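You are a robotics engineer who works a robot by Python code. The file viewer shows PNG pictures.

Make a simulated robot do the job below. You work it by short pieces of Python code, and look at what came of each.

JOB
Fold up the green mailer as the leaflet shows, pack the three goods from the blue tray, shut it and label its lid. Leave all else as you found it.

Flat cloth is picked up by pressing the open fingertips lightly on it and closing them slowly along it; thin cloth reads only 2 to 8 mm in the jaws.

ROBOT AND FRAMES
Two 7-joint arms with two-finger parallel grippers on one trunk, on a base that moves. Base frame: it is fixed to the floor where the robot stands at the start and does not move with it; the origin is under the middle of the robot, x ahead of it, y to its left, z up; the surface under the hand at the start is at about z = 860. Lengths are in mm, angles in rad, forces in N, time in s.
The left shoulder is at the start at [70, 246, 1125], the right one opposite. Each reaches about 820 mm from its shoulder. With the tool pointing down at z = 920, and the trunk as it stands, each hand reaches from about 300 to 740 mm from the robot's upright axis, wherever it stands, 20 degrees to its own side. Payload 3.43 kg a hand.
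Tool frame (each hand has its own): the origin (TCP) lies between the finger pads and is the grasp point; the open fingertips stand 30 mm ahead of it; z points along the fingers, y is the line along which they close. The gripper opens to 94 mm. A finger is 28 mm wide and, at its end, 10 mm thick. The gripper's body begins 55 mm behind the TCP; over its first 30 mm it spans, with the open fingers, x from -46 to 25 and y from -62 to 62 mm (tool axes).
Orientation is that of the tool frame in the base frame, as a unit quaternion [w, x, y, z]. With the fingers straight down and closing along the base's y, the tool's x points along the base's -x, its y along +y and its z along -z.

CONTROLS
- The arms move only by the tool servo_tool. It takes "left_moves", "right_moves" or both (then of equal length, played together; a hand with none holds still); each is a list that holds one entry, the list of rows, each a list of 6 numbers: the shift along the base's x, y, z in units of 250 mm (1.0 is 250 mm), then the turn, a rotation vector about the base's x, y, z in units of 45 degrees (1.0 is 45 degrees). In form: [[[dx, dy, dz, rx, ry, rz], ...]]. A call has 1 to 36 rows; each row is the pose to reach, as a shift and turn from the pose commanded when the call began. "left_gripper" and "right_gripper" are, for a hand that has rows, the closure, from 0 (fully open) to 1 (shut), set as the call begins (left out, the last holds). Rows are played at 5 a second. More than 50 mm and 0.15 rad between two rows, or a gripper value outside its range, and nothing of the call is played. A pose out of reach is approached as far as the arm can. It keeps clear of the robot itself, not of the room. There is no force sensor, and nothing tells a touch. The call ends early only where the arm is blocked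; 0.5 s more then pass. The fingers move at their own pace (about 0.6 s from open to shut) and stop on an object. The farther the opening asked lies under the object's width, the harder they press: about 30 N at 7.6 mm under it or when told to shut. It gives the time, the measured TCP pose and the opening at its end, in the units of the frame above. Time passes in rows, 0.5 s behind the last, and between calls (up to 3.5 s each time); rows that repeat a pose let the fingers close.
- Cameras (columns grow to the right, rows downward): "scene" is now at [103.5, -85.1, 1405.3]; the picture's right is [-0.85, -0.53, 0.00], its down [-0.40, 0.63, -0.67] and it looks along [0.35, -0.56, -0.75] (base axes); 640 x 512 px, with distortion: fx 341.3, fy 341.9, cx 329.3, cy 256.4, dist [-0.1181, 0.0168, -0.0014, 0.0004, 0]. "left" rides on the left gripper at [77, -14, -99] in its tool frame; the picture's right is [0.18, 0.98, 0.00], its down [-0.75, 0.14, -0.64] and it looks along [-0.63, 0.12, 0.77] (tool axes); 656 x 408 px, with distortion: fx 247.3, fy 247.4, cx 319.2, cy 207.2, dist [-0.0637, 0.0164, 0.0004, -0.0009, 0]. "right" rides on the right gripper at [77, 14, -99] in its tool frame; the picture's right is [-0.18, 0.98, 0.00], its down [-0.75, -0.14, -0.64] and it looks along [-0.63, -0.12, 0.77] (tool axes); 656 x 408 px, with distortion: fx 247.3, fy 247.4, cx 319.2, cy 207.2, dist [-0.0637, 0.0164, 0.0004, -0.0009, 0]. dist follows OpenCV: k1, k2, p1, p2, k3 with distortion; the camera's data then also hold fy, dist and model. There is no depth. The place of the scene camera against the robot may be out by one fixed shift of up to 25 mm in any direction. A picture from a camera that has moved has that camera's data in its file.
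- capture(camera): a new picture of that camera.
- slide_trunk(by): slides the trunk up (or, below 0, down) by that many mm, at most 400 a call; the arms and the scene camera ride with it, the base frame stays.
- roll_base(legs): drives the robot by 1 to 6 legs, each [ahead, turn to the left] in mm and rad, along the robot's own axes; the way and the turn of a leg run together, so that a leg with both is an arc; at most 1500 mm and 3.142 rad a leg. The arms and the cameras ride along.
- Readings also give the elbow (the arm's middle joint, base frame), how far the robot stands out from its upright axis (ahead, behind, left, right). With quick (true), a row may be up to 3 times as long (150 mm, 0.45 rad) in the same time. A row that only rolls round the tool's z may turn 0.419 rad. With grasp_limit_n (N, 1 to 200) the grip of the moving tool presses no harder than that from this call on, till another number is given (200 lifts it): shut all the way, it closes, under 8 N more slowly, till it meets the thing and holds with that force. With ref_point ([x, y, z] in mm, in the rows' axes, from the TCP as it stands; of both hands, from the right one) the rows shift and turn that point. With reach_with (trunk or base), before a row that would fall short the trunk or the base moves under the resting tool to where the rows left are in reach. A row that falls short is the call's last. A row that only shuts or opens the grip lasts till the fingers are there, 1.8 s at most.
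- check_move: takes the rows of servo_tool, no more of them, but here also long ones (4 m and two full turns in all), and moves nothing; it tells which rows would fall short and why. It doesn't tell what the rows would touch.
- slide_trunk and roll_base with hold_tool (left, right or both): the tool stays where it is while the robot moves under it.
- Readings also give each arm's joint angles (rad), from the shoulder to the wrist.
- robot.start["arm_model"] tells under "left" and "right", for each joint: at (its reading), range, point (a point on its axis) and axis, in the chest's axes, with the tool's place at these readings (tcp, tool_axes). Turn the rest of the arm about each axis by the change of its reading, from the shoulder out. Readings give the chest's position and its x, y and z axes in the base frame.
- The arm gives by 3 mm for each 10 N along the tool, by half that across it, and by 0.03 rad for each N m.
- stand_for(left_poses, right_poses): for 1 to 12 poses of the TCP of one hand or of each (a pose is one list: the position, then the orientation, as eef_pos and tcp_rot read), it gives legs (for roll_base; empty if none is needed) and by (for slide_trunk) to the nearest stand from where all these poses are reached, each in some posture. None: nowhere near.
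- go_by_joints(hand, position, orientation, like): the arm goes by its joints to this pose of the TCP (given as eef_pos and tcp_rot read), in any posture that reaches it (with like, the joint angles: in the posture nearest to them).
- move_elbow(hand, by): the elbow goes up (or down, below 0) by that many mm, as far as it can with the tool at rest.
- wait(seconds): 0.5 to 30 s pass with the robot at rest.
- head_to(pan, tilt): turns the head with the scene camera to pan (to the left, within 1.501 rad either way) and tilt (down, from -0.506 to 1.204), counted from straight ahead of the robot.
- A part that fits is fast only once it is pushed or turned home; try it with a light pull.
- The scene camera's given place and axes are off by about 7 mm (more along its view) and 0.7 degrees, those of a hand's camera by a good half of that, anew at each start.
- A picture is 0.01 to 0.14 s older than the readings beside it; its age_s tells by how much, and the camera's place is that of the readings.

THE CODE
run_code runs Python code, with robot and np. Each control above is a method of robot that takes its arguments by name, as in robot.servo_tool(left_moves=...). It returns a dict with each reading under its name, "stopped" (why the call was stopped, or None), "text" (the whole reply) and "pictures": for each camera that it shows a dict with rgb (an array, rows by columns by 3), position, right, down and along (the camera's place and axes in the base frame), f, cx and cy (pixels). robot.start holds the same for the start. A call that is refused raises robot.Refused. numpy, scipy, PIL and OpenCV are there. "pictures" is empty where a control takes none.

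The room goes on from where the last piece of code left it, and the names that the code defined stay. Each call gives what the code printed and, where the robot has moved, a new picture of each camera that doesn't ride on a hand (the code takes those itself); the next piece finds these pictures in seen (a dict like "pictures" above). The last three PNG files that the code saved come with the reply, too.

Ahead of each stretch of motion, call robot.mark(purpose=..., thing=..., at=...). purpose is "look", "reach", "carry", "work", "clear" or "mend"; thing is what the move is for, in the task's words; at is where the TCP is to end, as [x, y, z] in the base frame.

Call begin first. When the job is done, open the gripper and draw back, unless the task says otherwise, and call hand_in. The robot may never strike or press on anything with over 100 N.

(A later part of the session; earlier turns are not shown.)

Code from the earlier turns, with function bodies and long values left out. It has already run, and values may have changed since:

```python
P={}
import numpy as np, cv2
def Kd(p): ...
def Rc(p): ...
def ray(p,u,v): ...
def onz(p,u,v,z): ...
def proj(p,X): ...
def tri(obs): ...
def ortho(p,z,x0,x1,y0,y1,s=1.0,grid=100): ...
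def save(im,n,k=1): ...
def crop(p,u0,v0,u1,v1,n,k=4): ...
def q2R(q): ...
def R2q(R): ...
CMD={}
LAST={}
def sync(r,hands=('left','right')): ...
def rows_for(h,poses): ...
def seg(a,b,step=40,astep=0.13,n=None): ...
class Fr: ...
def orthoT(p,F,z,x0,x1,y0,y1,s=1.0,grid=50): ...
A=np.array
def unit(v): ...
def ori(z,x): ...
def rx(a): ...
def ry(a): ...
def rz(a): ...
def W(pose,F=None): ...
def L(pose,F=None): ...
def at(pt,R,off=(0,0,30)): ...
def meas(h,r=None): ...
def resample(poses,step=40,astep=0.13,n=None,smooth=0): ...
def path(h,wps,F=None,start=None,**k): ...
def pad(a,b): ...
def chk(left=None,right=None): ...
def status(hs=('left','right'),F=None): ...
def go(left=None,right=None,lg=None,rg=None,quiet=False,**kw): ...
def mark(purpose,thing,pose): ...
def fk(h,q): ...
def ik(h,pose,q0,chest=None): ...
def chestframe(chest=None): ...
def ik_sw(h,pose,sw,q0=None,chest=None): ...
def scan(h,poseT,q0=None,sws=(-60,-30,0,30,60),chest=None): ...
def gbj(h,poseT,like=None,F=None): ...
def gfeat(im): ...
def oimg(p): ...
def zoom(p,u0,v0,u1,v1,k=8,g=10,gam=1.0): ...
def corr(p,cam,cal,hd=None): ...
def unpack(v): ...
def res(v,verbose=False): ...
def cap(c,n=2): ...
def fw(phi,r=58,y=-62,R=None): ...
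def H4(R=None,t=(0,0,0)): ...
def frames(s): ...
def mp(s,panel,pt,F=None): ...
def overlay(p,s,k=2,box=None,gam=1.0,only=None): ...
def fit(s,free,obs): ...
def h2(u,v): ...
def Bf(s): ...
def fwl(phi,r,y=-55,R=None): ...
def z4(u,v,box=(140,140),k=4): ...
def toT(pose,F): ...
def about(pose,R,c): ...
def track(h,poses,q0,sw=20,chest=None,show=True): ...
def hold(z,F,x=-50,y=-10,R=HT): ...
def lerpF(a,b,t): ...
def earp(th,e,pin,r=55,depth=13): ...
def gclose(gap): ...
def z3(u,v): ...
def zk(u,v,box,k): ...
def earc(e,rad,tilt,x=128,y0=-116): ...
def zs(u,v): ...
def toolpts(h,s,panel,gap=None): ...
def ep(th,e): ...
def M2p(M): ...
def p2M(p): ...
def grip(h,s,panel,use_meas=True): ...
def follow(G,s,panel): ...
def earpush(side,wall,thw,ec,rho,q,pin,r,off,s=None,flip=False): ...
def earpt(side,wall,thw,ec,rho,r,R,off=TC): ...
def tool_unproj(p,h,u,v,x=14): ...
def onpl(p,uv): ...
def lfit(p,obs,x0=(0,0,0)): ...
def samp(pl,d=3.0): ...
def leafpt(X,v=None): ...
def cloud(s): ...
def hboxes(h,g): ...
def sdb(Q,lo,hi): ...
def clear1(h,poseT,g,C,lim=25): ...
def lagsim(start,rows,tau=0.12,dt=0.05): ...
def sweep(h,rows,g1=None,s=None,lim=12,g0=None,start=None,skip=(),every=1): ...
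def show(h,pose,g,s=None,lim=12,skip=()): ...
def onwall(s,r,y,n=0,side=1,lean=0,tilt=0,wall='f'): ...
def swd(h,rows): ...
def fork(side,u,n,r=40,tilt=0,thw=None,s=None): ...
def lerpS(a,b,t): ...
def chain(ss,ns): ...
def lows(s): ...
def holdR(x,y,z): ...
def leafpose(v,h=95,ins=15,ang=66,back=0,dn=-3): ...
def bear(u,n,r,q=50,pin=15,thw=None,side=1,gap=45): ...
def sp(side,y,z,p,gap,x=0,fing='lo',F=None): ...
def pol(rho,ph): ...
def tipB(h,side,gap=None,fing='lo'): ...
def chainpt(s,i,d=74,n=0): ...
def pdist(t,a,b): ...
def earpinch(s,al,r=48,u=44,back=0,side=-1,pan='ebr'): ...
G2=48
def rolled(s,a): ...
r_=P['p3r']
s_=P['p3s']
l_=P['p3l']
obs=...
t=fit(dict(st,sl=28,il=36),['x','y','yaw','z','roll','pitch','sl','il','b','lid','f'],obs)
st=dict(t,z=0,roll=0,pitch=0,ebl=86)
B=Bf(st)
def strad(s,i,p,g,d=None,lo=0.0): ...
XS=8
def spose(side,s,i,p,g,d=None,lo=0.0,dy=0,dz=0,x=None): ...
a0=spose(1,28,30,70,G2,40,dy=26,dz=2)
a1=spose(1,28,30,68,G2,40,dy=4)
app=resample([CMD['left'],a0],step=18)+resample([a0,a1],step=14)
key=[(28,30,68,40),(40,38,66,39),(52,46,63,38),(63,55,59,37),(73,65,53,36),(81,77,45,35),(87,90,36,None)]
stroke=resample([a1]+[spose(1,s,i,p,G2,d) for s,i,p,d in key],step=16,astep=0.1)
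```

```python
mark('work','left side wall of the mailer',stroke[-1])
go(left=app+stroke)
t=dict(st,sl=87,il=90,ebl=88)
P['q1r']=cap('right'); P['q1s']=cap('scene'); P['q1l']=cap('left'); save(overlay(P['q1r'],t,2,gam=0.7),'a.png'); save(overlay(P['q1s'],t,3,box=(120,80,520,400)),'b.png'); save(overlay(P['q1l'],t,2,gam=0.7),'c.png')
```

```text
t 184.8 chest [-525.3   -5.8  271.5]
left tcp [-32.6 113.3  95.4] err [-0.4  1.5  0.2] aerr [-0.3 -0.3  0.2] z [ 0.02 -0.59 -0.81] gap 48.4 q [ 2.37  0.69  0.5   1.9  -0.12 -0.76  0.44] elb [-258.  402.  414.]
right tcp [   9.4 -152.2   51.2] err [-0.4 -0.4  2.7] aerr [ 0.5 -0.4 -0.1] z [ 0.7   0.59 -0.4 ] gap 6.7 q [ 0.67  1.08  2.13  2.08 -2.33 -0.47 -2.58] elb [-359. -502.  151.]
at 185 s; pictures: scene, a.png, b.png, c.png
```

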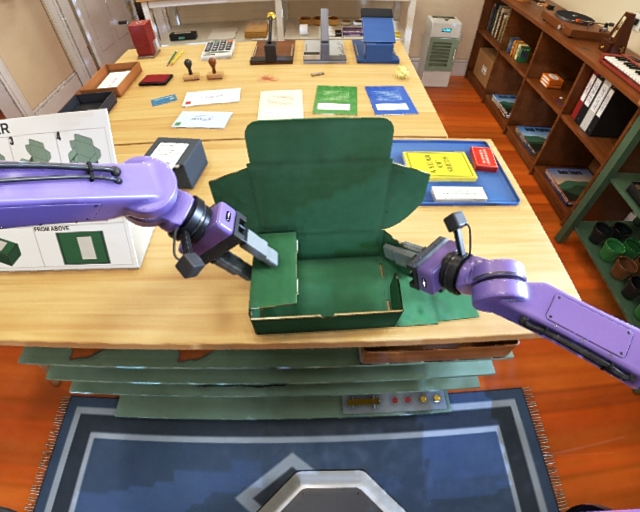

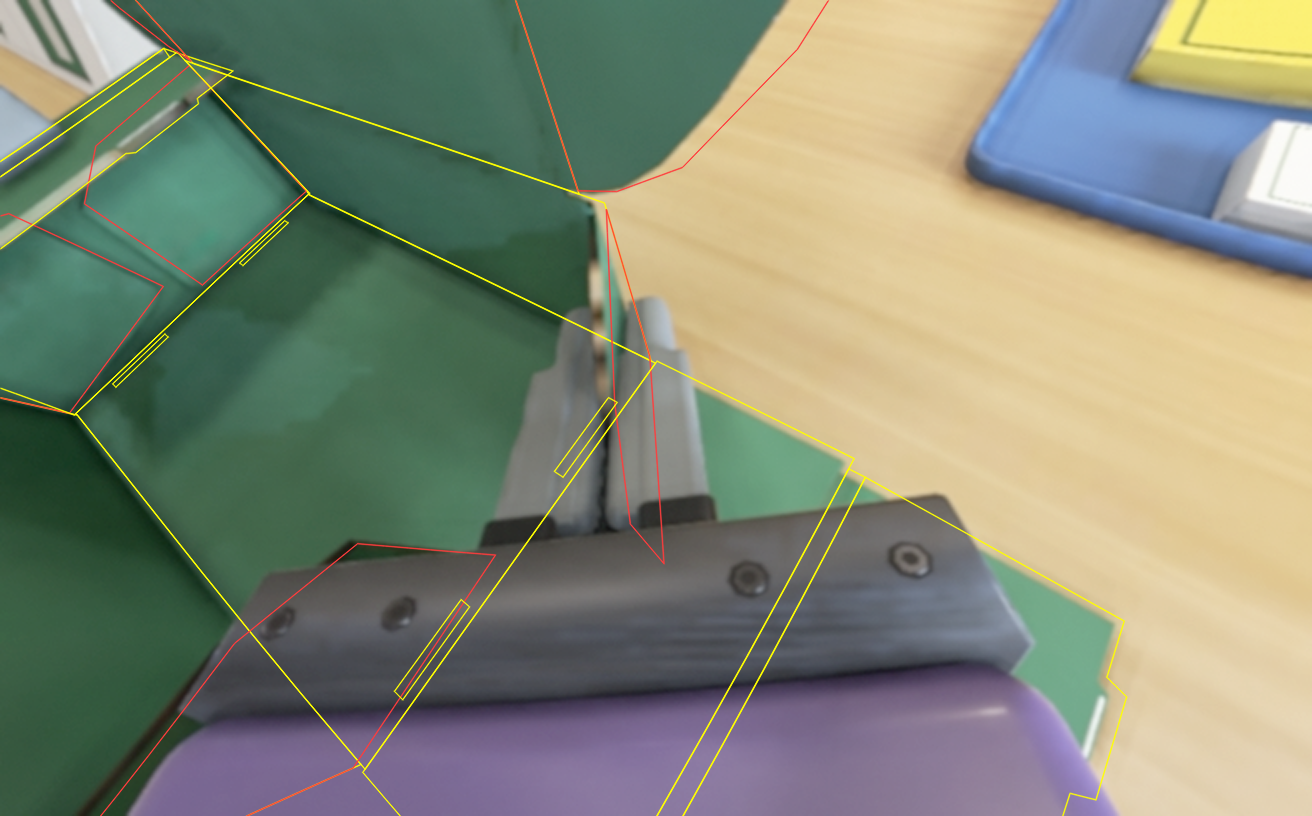

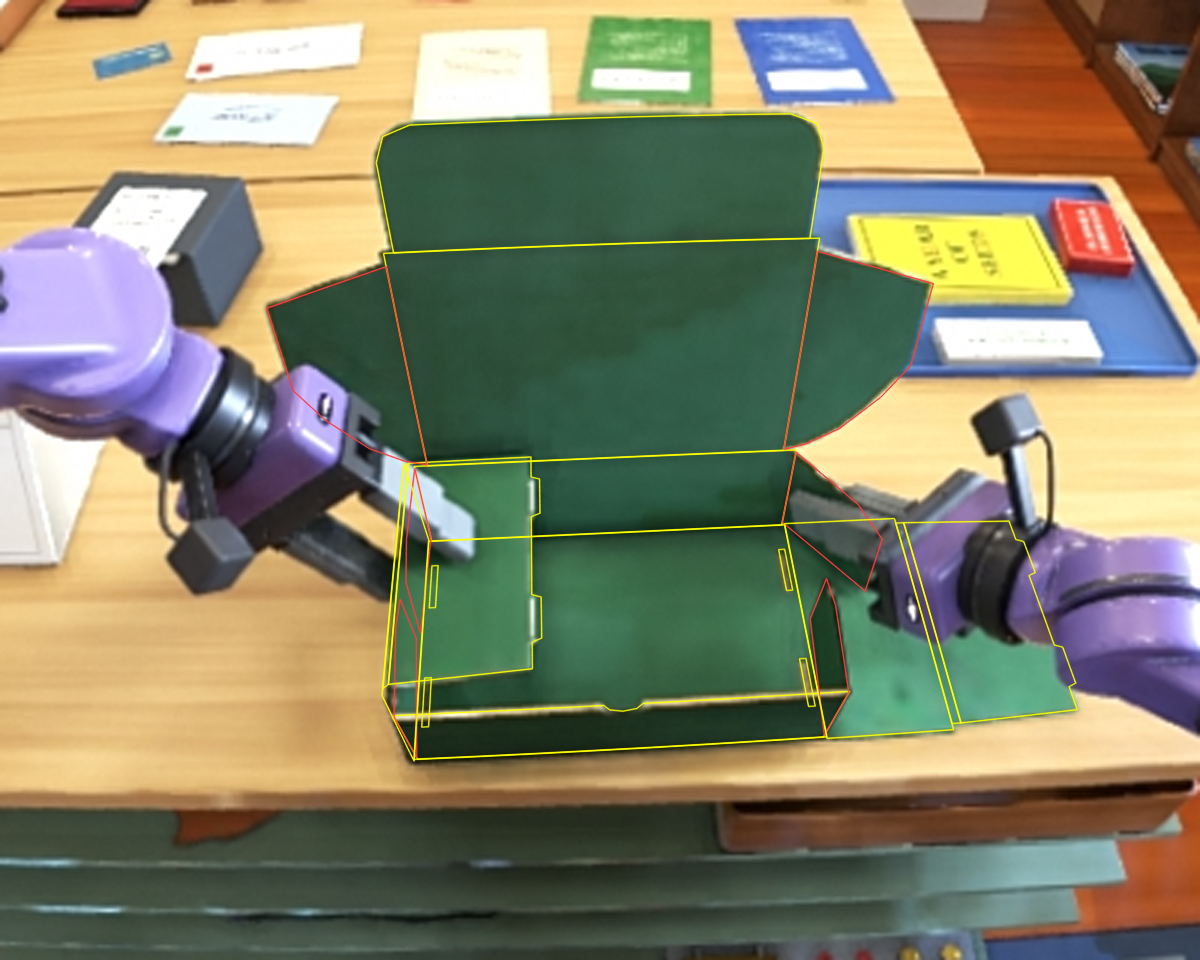

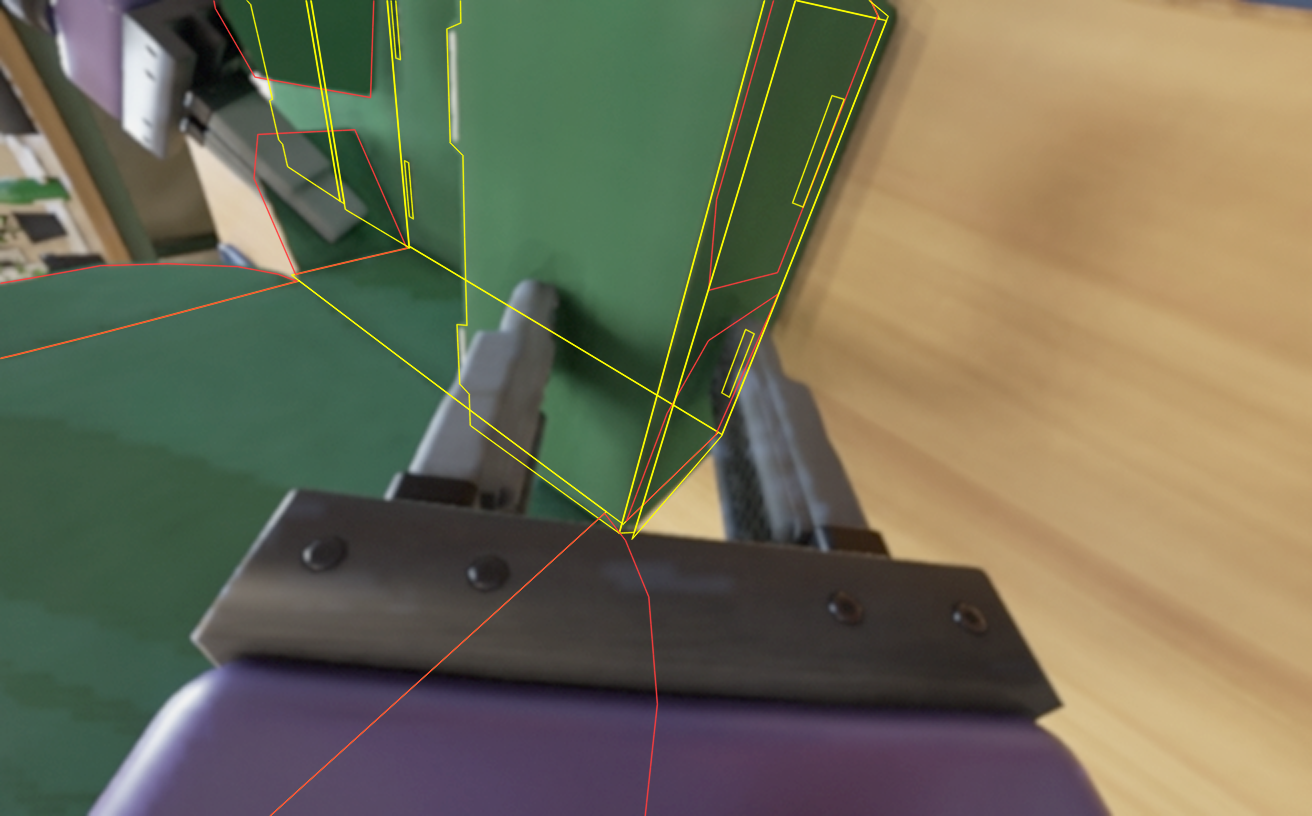

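```python
key=[(90,103,26),(90,116,17),(90,128,10),(90,139,4)]
stroke2=resample([CMD['left']]+[spose(1,s,i,p,G2,None,lo=0.6) for s,i,p in key],step=9,astep=0.09)
t=dict(st,sl=90,il=139,ebl=90,efl=90)
sweep('left',stroke2,G2,s=t,lim=25,skip=('il','sl','gl')); chk(left=stroke2)
go(left=stroke2)
P['q2r']=cap('right'); P['q2s']=cap('scene'); P['q2l']=cap('left'); save(overlay(P['q2r'],t,4,gam=0.7,box=(0,0,250,260)),'a.png'); save(overlay(P['q2s'],t,3,box=(120,80,520,400)),'b.png'); save(overlay(P['q2l'],t,2,gam=0.7),'c.png')
```

```text
left 7 rows: f+/ebl 4.1[9.8], f+/efl 5.0[10.0], wrist/dl 22.7[10.0], wrist/lid 22.7[10.0], wrist/tk 23.0[7.5]
every row is in reach
t 186.9 chest [-525.3   -6.1  271.5]
left tcp [-32.7  90.9  65.3] err [-0.9  0.9  2.1] aerr [ 0.  -0.5  0.2] z [ 0.01 -0.07 -1.  ] gap 48.5 q [ 2.45  0.08  0.39  1.8  -0.16 -0.83  0.82] elb [-242.  243.  470.]
right tcp [   9.1 -152.9   51.8] err [-0.7 -1.2  3.3] aerr [ 0.5 -0.4 -0.1] z [ 0.7   0.59 -0.4 ] gap 6.7 q [ 0.66  1.08  2.13  2.08 -2.33 -0.47 -2.57] elb [-361. -501.  148.]
at 187 s; pictures: scene, a.png, b.png, c.png
```

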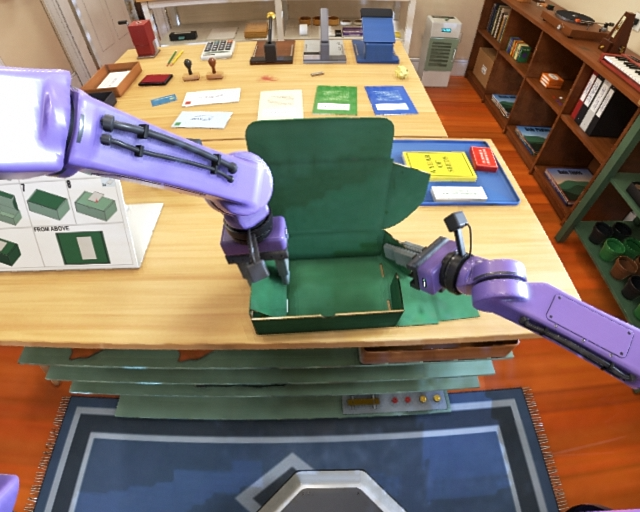

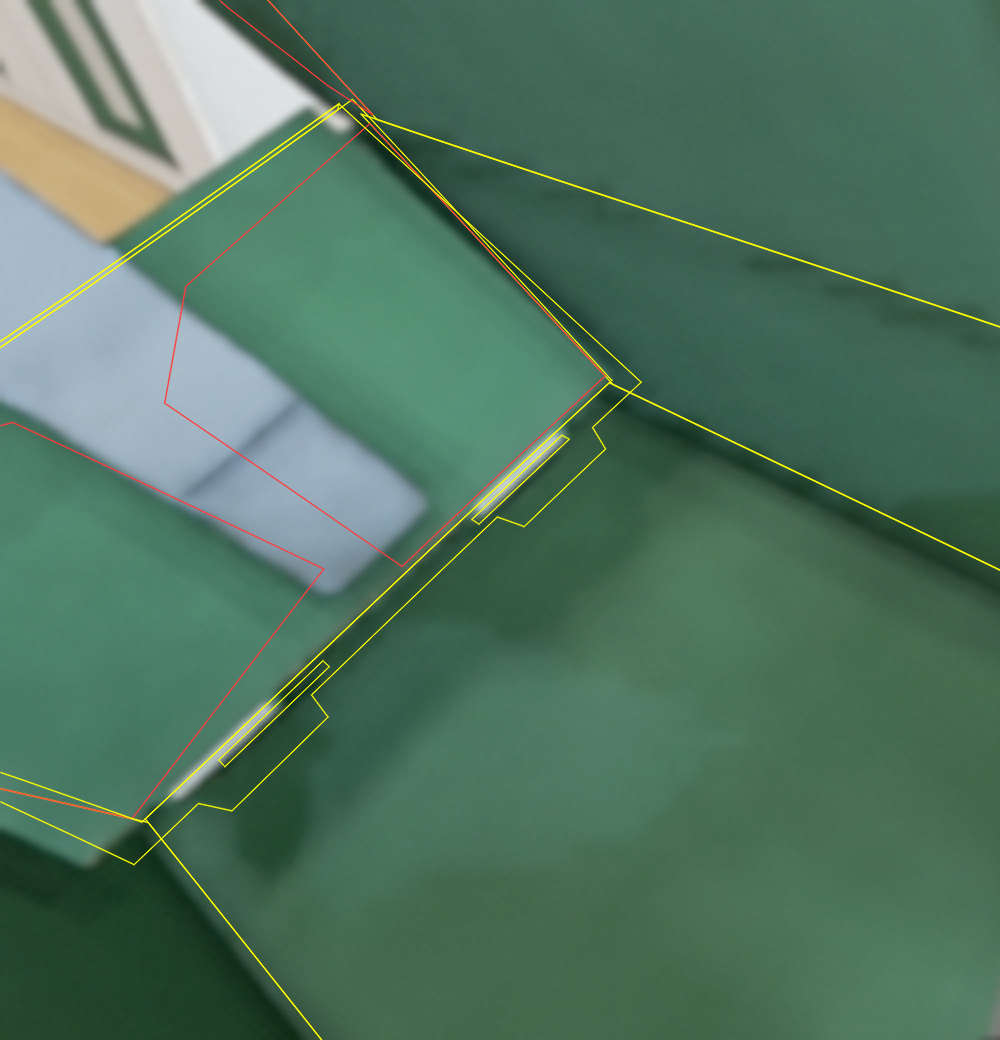

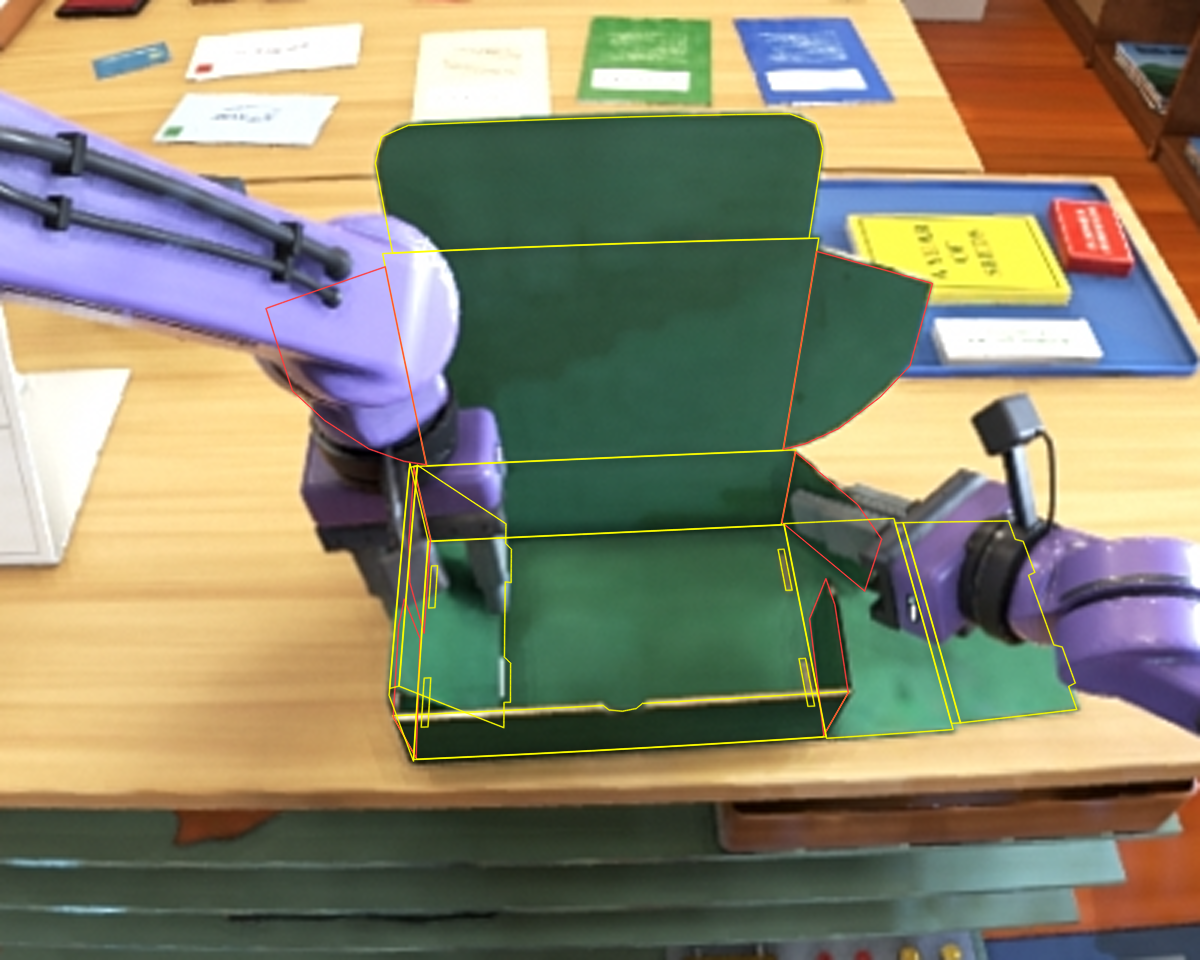

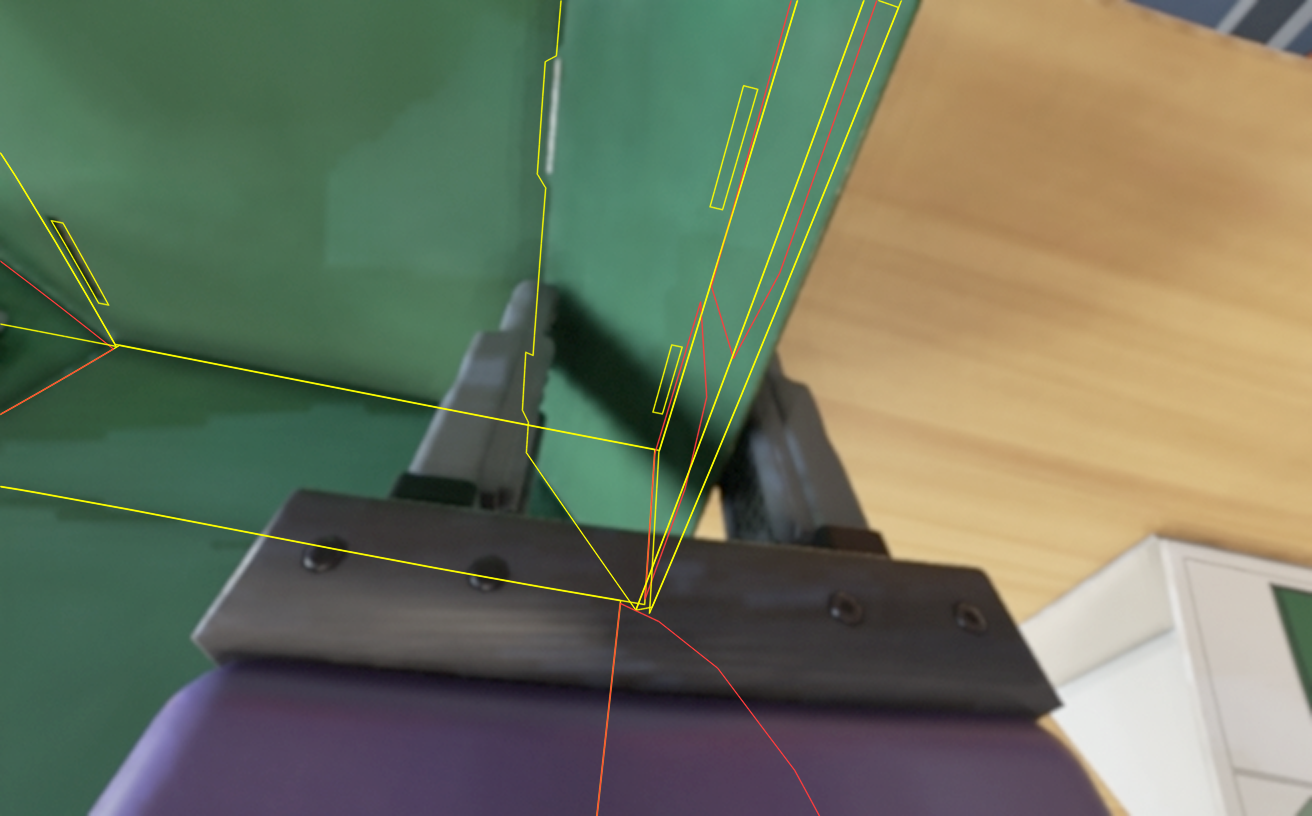

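```python
def cp(side,g,z,dy=0,p=2,x=None): return sp(side,2.2+dy,z,p,g,x=XS if x is None else x)
go(left=[cp(1,36,26,0,3),cp(1,36,23,2.5,2)],lg=gclose(36),quiet=True)
go(left=[cp(1,25,21,0,1),cp(1,25,20,0,1)],lg=gclose(25))
t=dict(st,sl=89,il=163,ebl=90,efl=90)
P['q3r']=cap('right'); P['q3s']=cap('scene'); P['q3l']=cap('left'); save(zoom(P['q3r'],0,0,220,240,k=4,g=0,gam=0.7),'a.png'); save(overlay(P['q3s'],t,3,box=(120,80,520,400)),'b.png'); save(overlay(P['q3l'],t,2,gam=0.7),'c.png')
print(tipB('left',1),tipB('left',1,fing='up'))
```

```text
t 189.1 chest [-525.5   -6.6  271.7]
left tcp [-31.6 100.7  54.9] err [0.4 0.7 4.7] aerr [-0.1 -0.3  0.1] z [ 0.01 -0.02 -1.  ] gap 26.9 q [ 2.43  0.05  0.38  1.79 -0.19 -0.83  0.84] elb [-235.  235.  471.]
right tcp [   7.6 -152.9   50.5] err [-2.3 -1.2  2. ] aerr [ 0.6 -0.5 -0.2] z [ 0.71  0.59 -0.4 ] gap 6.7 q [ 0.66  1.08  2.13  2.08 -2.34 -0.47 -2.57] elb [-360. -499.  151.]
[ 8.6  3.8 24.6] [  8.6 -23.1  25.2]
at 189 s; pictures: scene, a.png, b.png, c.png
```

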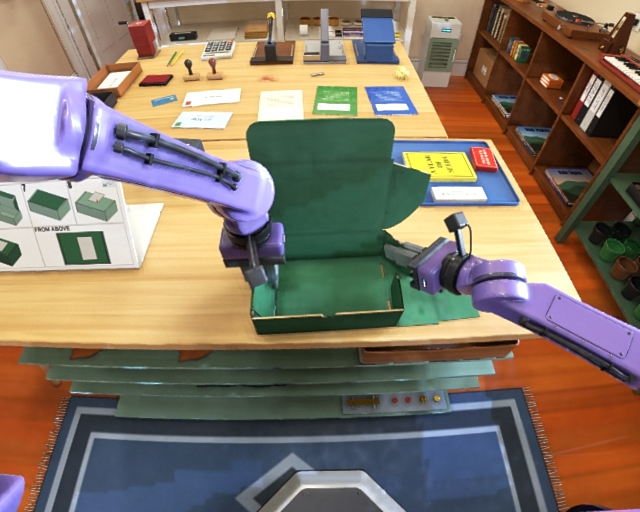

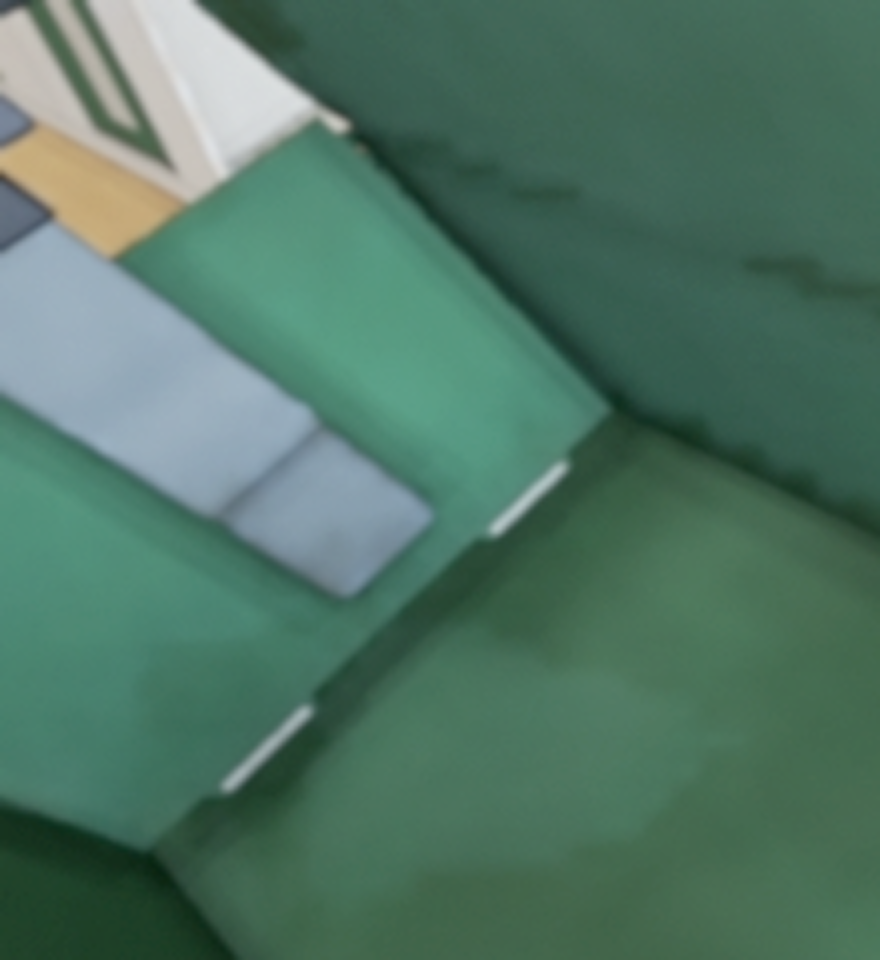

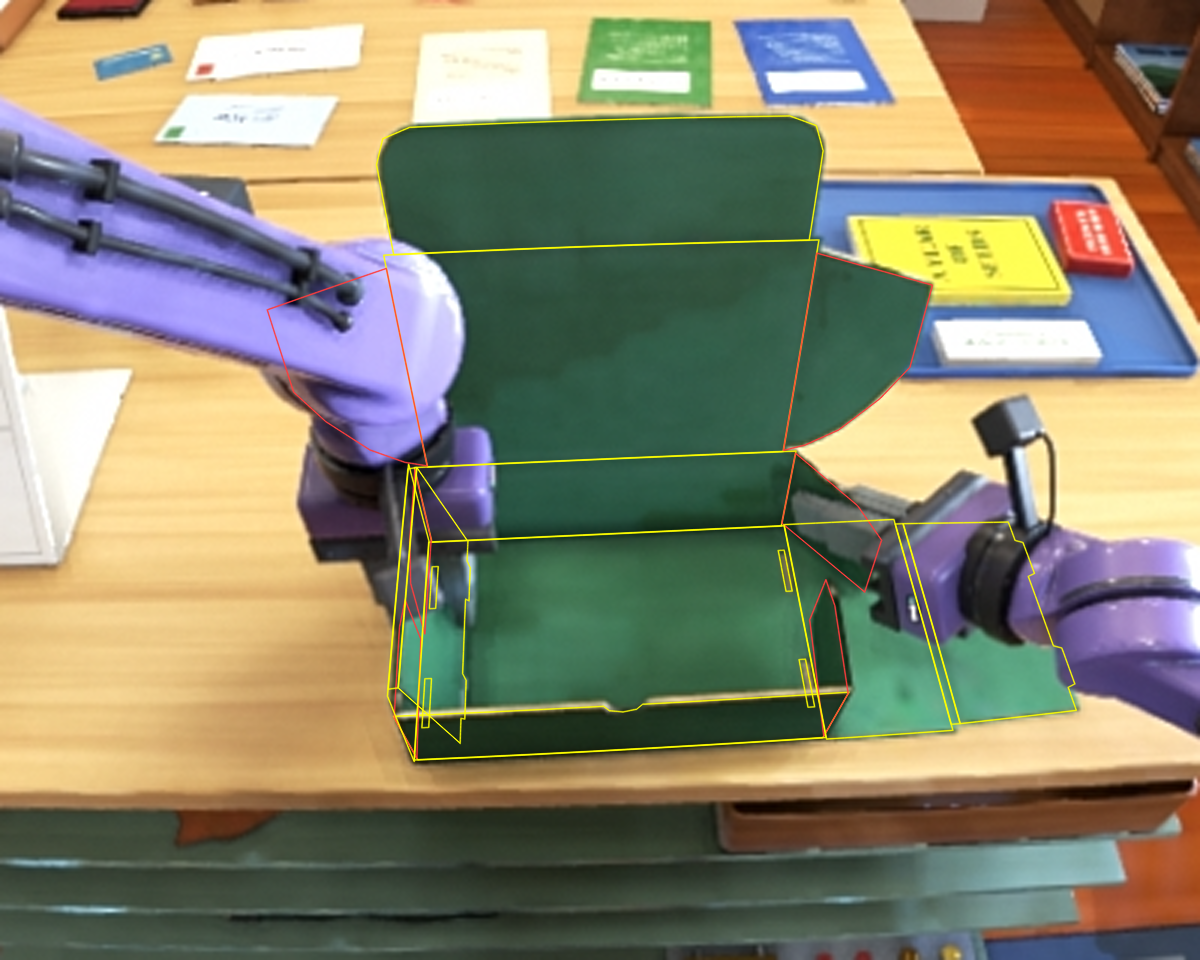

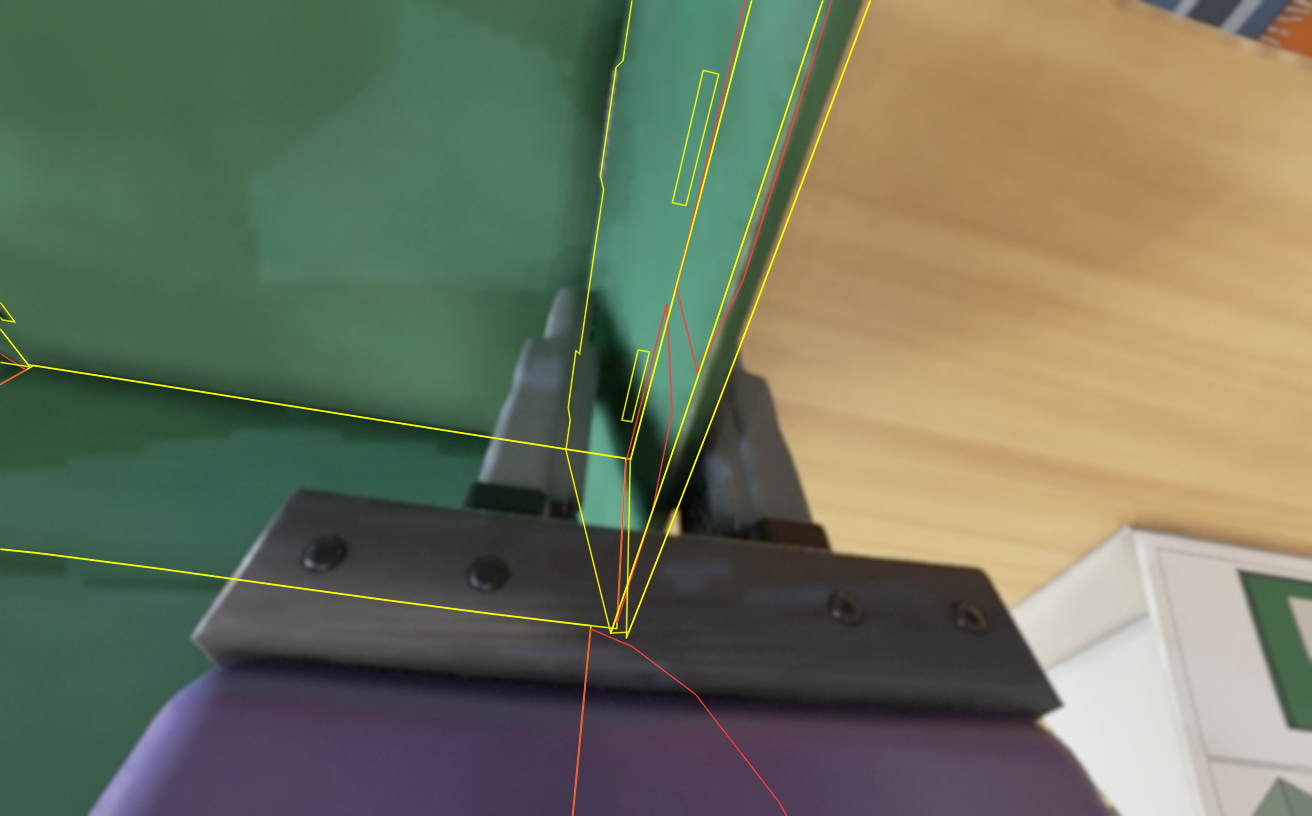

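```python
go(left=[cp(1,16,24,0.5,0.5),cp(1,16,24,1.5,0)],lg=gclose(16))
print(tipB('left',1),tipB('left',1,fing='up'))
P['q4r']=cap('right'); save(zoom(P['q4r'],0,0,220,240,k=4,g=0,gam=0.7),'a.png')
go(left=[cp(1,9,24,0,0)]*2,lg=1.0)
print(tipB('left',1),tipB('left',1,fing='up')); print(LAST['_text'][-600:])
t=dict(st,sl=90,il=180,ebl=90,efl=90)
P['q5r']=cap('right'); P['q5s']=cap('scene'); P['q5l']=cap('left'); save(zoom(P['q5r'],0,0,220,240,k=4,g=0,gam=0.7),'b.png'); save(overlay(P['q5l'],t,2,gam=0.7),'c.png')
```

```text
t 190.2 chest [-524.9   -6.9  271.6]
left tcp [-34.  104.7  54.8] err [-1.9 -0.8  0.8] aerr [-0.7 -0.4  0.4] z [ 0.01 -0.01 -1.  ] gap 18.1 q [ 2.44  0.05  0.37  1.81 -0.19 -0.83  0.84] elb [-237.  236.  473.]
right tcp [   9.  -153.4   51.5] err [-0.9 -1.7  3. ] aerr [ 0.8 -0.4 -0.1] z [ 0.7   0.59 -0.4 ] gap 6.7 q [ 0.66  1.08  2.13  2.08 -2.33 -0.46 -2.58] elb [-360. -499.  151.]
[ 6.3  3.6 24.7] [  6.4 -14.5  24.9]
t 191.3 chest [-524.9   -6.9  271.6]
left tcp [-32.9 106.3  54. ] err [-0.8 -1.1  0. ] aerr [-0.1 -0.2  0.2] z [ 0. -0. -1.] gap 13.2 q [ 2.44  0.05  0.36  1.8  -0.19 -0.84  0.85] elb [-238.  235.  471.]
right tcp [   9.1 -153.6   51.5] err [-0.7 -1.8  3. ] aerr [ 0.7 -0.3 -0.2] z [ 0.7   0.58 -0.4 ] gap 6.7 q [ 0.66  1.08  2.13  2.08 -2.34 -0.46 -2.57] elb [-360. -499.  151.]
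[ 7.3  3.1 24. ] [  7.4 -10.1  24. ]
ow: [230.5, -293.1, 1330.9]
right_eef_pos: [312.1, -746.3, 911.5]
right_tcp_rot: [-0.084, 0.828, 0.126, 0.54]
right_finger_gap: 6.7
right_joint angles: [0.66, 1.075, 2.128, 2.079, -2.335, -0.463, -2.574]
right_elbow: [-160.0, -926.3, 1011.5]
left joints allow a turn about the tool's z of: [4.712, -1.571]
trunk travel left (down, up): [-707.0, 133.0]
robot x, y, heading: [-127.0, -410.8, -0.423]
stands out: [571.0, 272.0, 309.0, 565.0]
chest position: [-126.7, -408.5, 1131.6]
chest axes: [[0.9131, -0.4077, 0.002], [0.4077, 0.9131, 0.0007], [-0.0021, 0.0002, 1.0]]
head pan, tilt: [-0.002, 0.901]
at 192 s; pictures: scene, a.png, b.png, c.png
```

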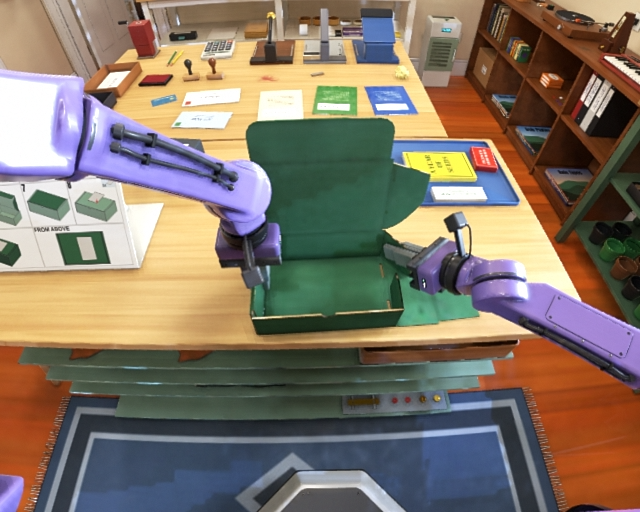

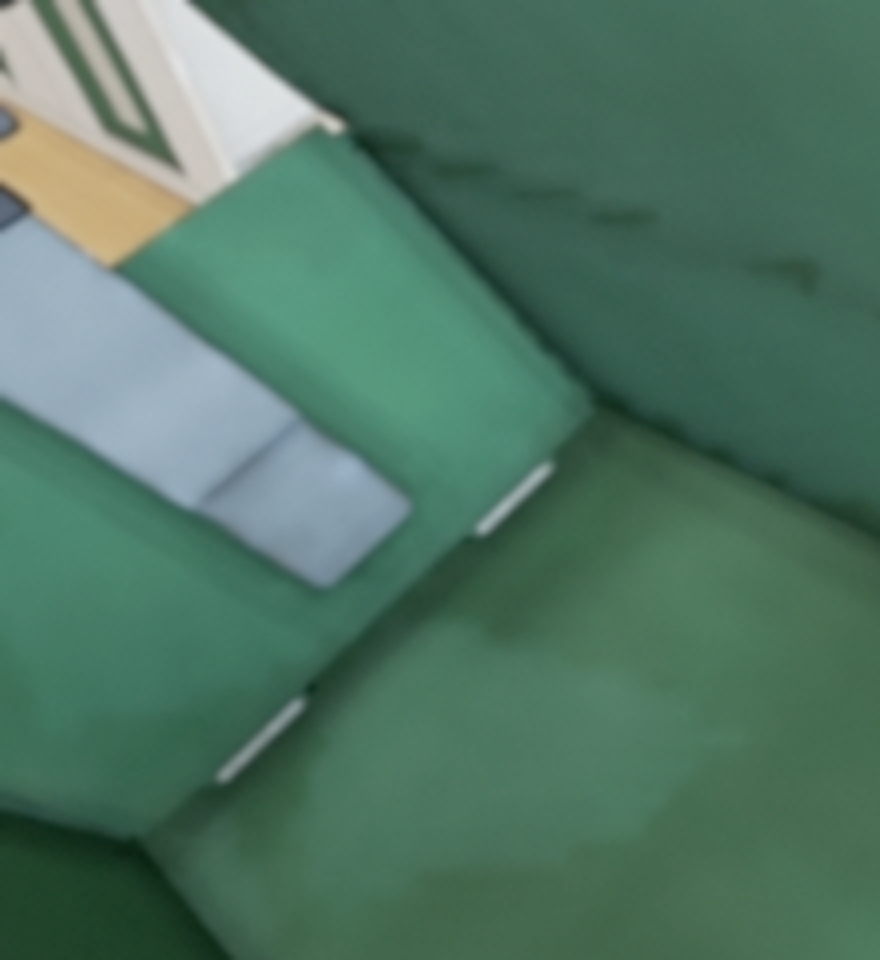

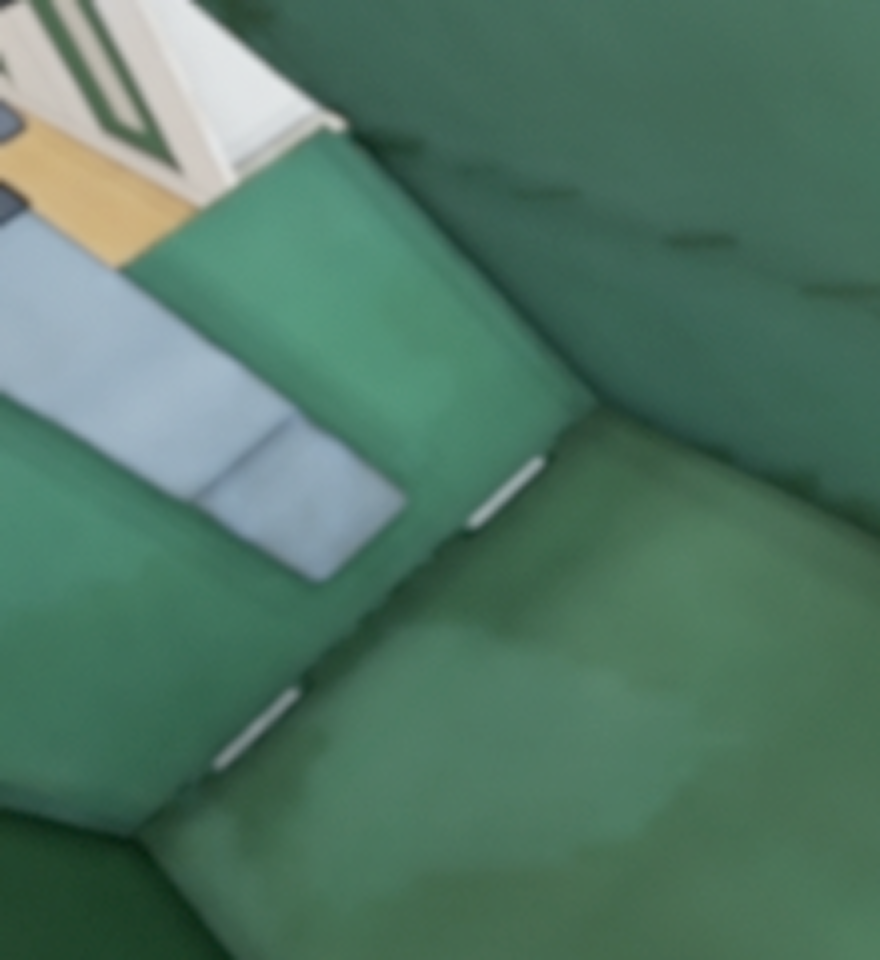

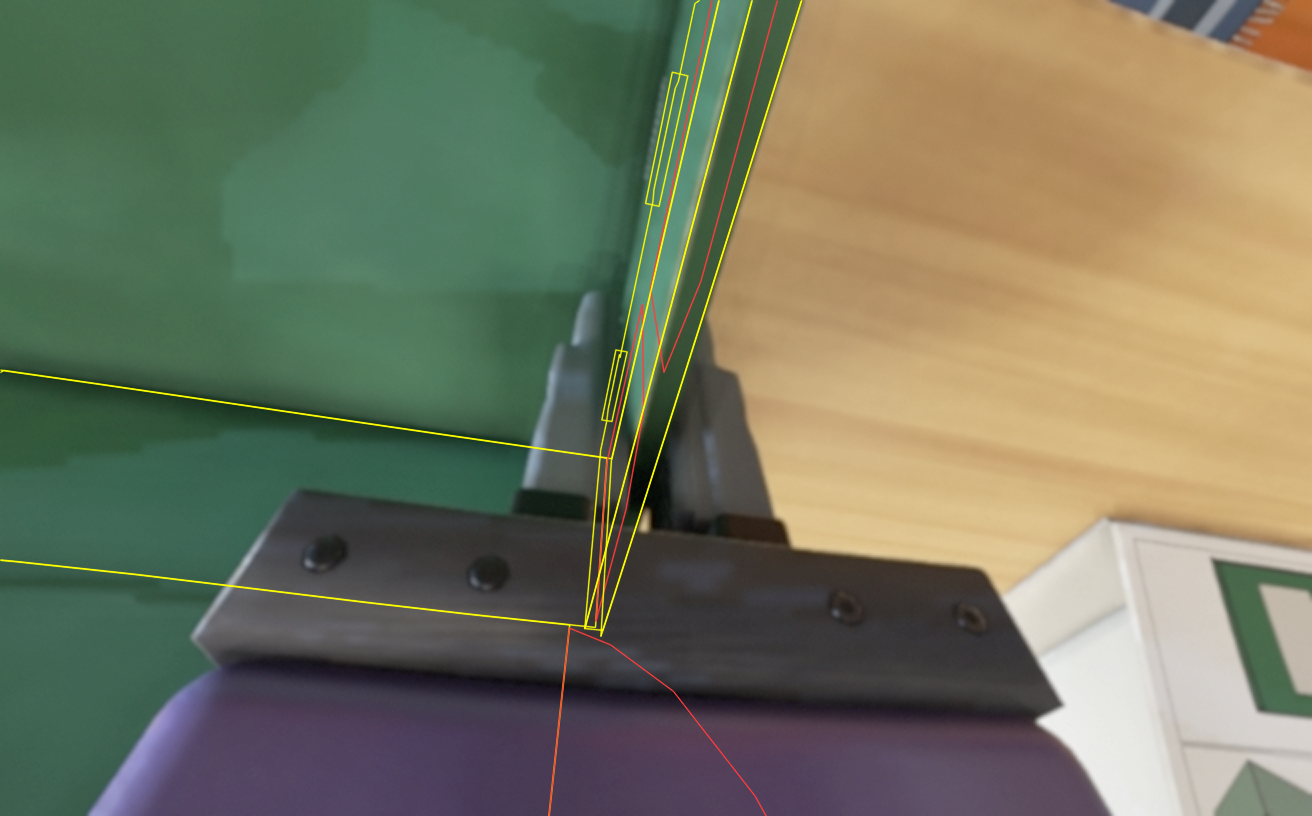

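```python
r_=P['q5r']
im=zoom(r_,40,90,160,215,k=8,g=0,gam=0.6)
def dot(im,p,X,box,k,col=(255,0,0)):
    uv=(proj(p,X)-A(box[:2])+0.5)*k-0.5
    cv2.circle(im,(int(uv[0]),int(uv[1])),3,col,-1)
for x in (-55,-29,29,55):
    for z,col in ((4,(255,0,0)),(10,(255,255,0))): dot(im,r_,B.w([x,112,z]),(40,90),8,col)
save(im,'a.png')
save(zoom(P['q5s'],245,255,300,340,k=12,g=0,gam=0.6),'b.png'); save(zoom(P['q5l'],290,0,420,230,k=5,g=0,gam=0.6),'c.png')
```

```text
at 192 s; pictures: a.png, b.png, c.png
```

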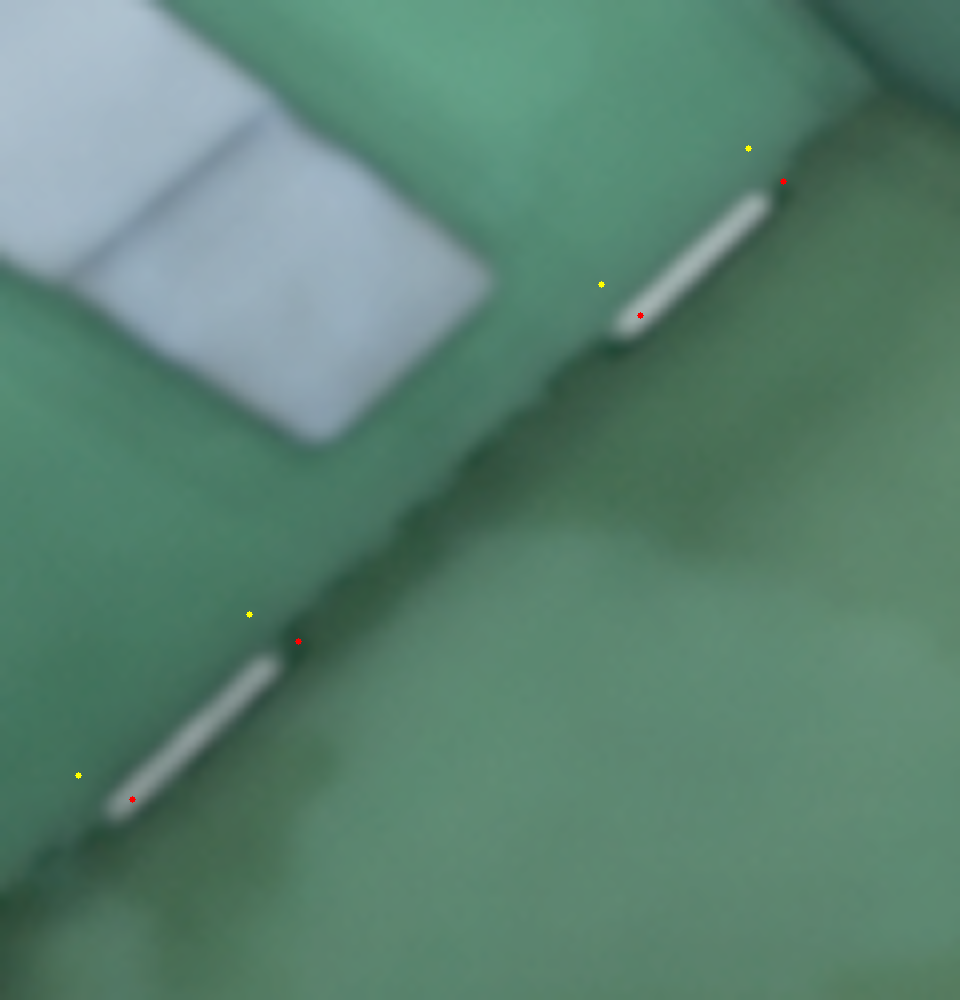

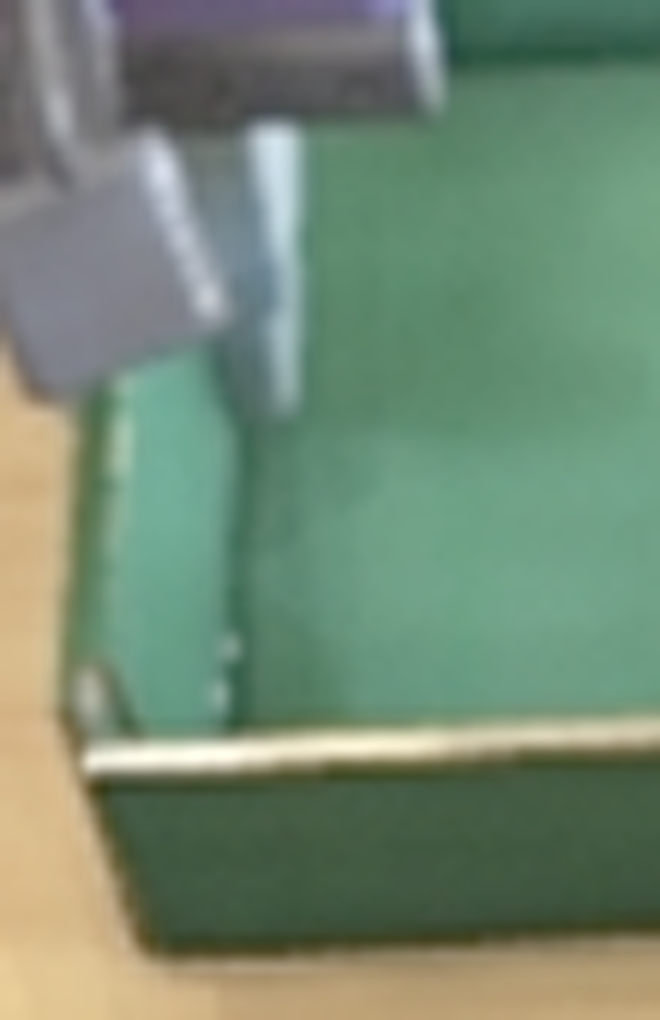

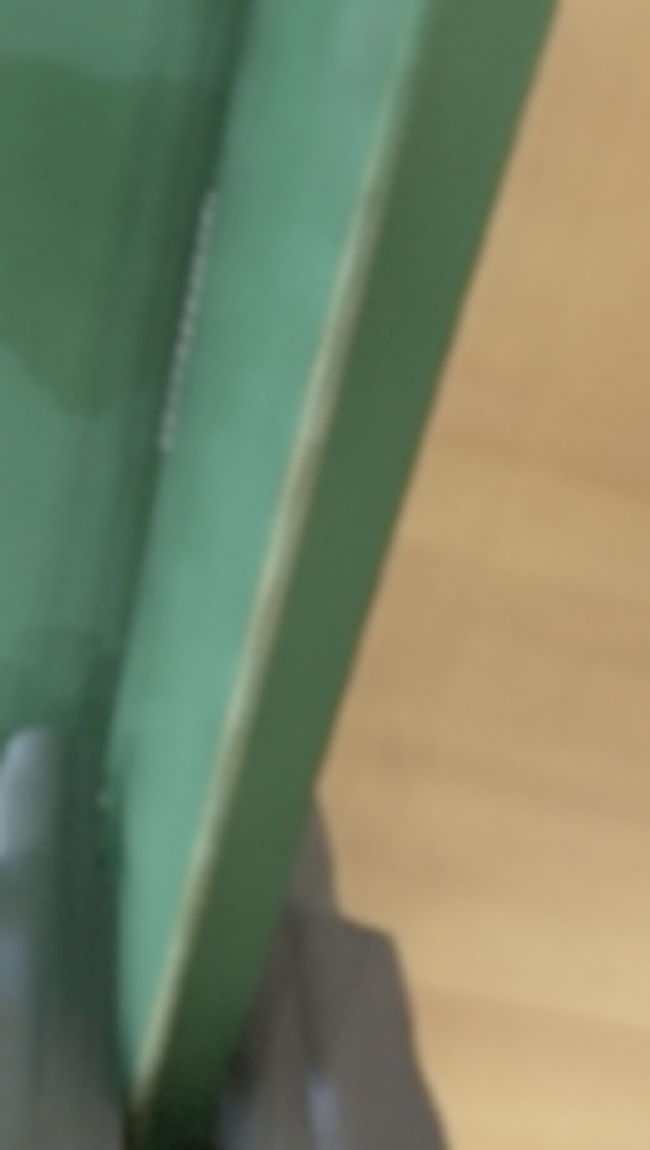

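```python
rows=[cp(1,9,z,-0.6,0) for z in (22,18,14,10)]
go(left=rows,lg=1.0,grasp_limit_n=16)
print(tipB('left',1),tipB('left',1,fing='up'))
P['q6r']=cap('right'); P['q6l']=cap('left'); save(zoom(P['q6r'],0,0,220,240,k=4,g=0,gam=0.7),'b.png'); save(zoom(P['q6l'],290,0,420,230,k=5,g=0,gam=0.6),'c.png')
```

```text
t 193.1 chest [-529.2   -5.8  272.8]
left tcp [-30.9 107.8  48.9] err [1.2 0.9 8.9] aerr [-0.1 -0.6 -0. ] z [ 0.01 -0.   -1.  ] gap 13.3 q [ 2.42  0.04  0.36  1.79 -0.2  -0.83  0.84] elb [-235.  233.  465.]
right tcp [   7.6 -153.5   51.2] err [-2.2 -1.8  2.7] aerr [ 0.5 -0.4 -0.3] z [ 0.71  0.58 -0.4 ] gap 6.7 q [ 0.66  1.07  2.13  2.08 -2.33 -0.47 -2.57] elb [-360. -500.  148.]
[ 9.6  4.6 18.9] [ 9.6 -8.7 18.9]
at 193 s; pictures: scene, b.png, c.png
```

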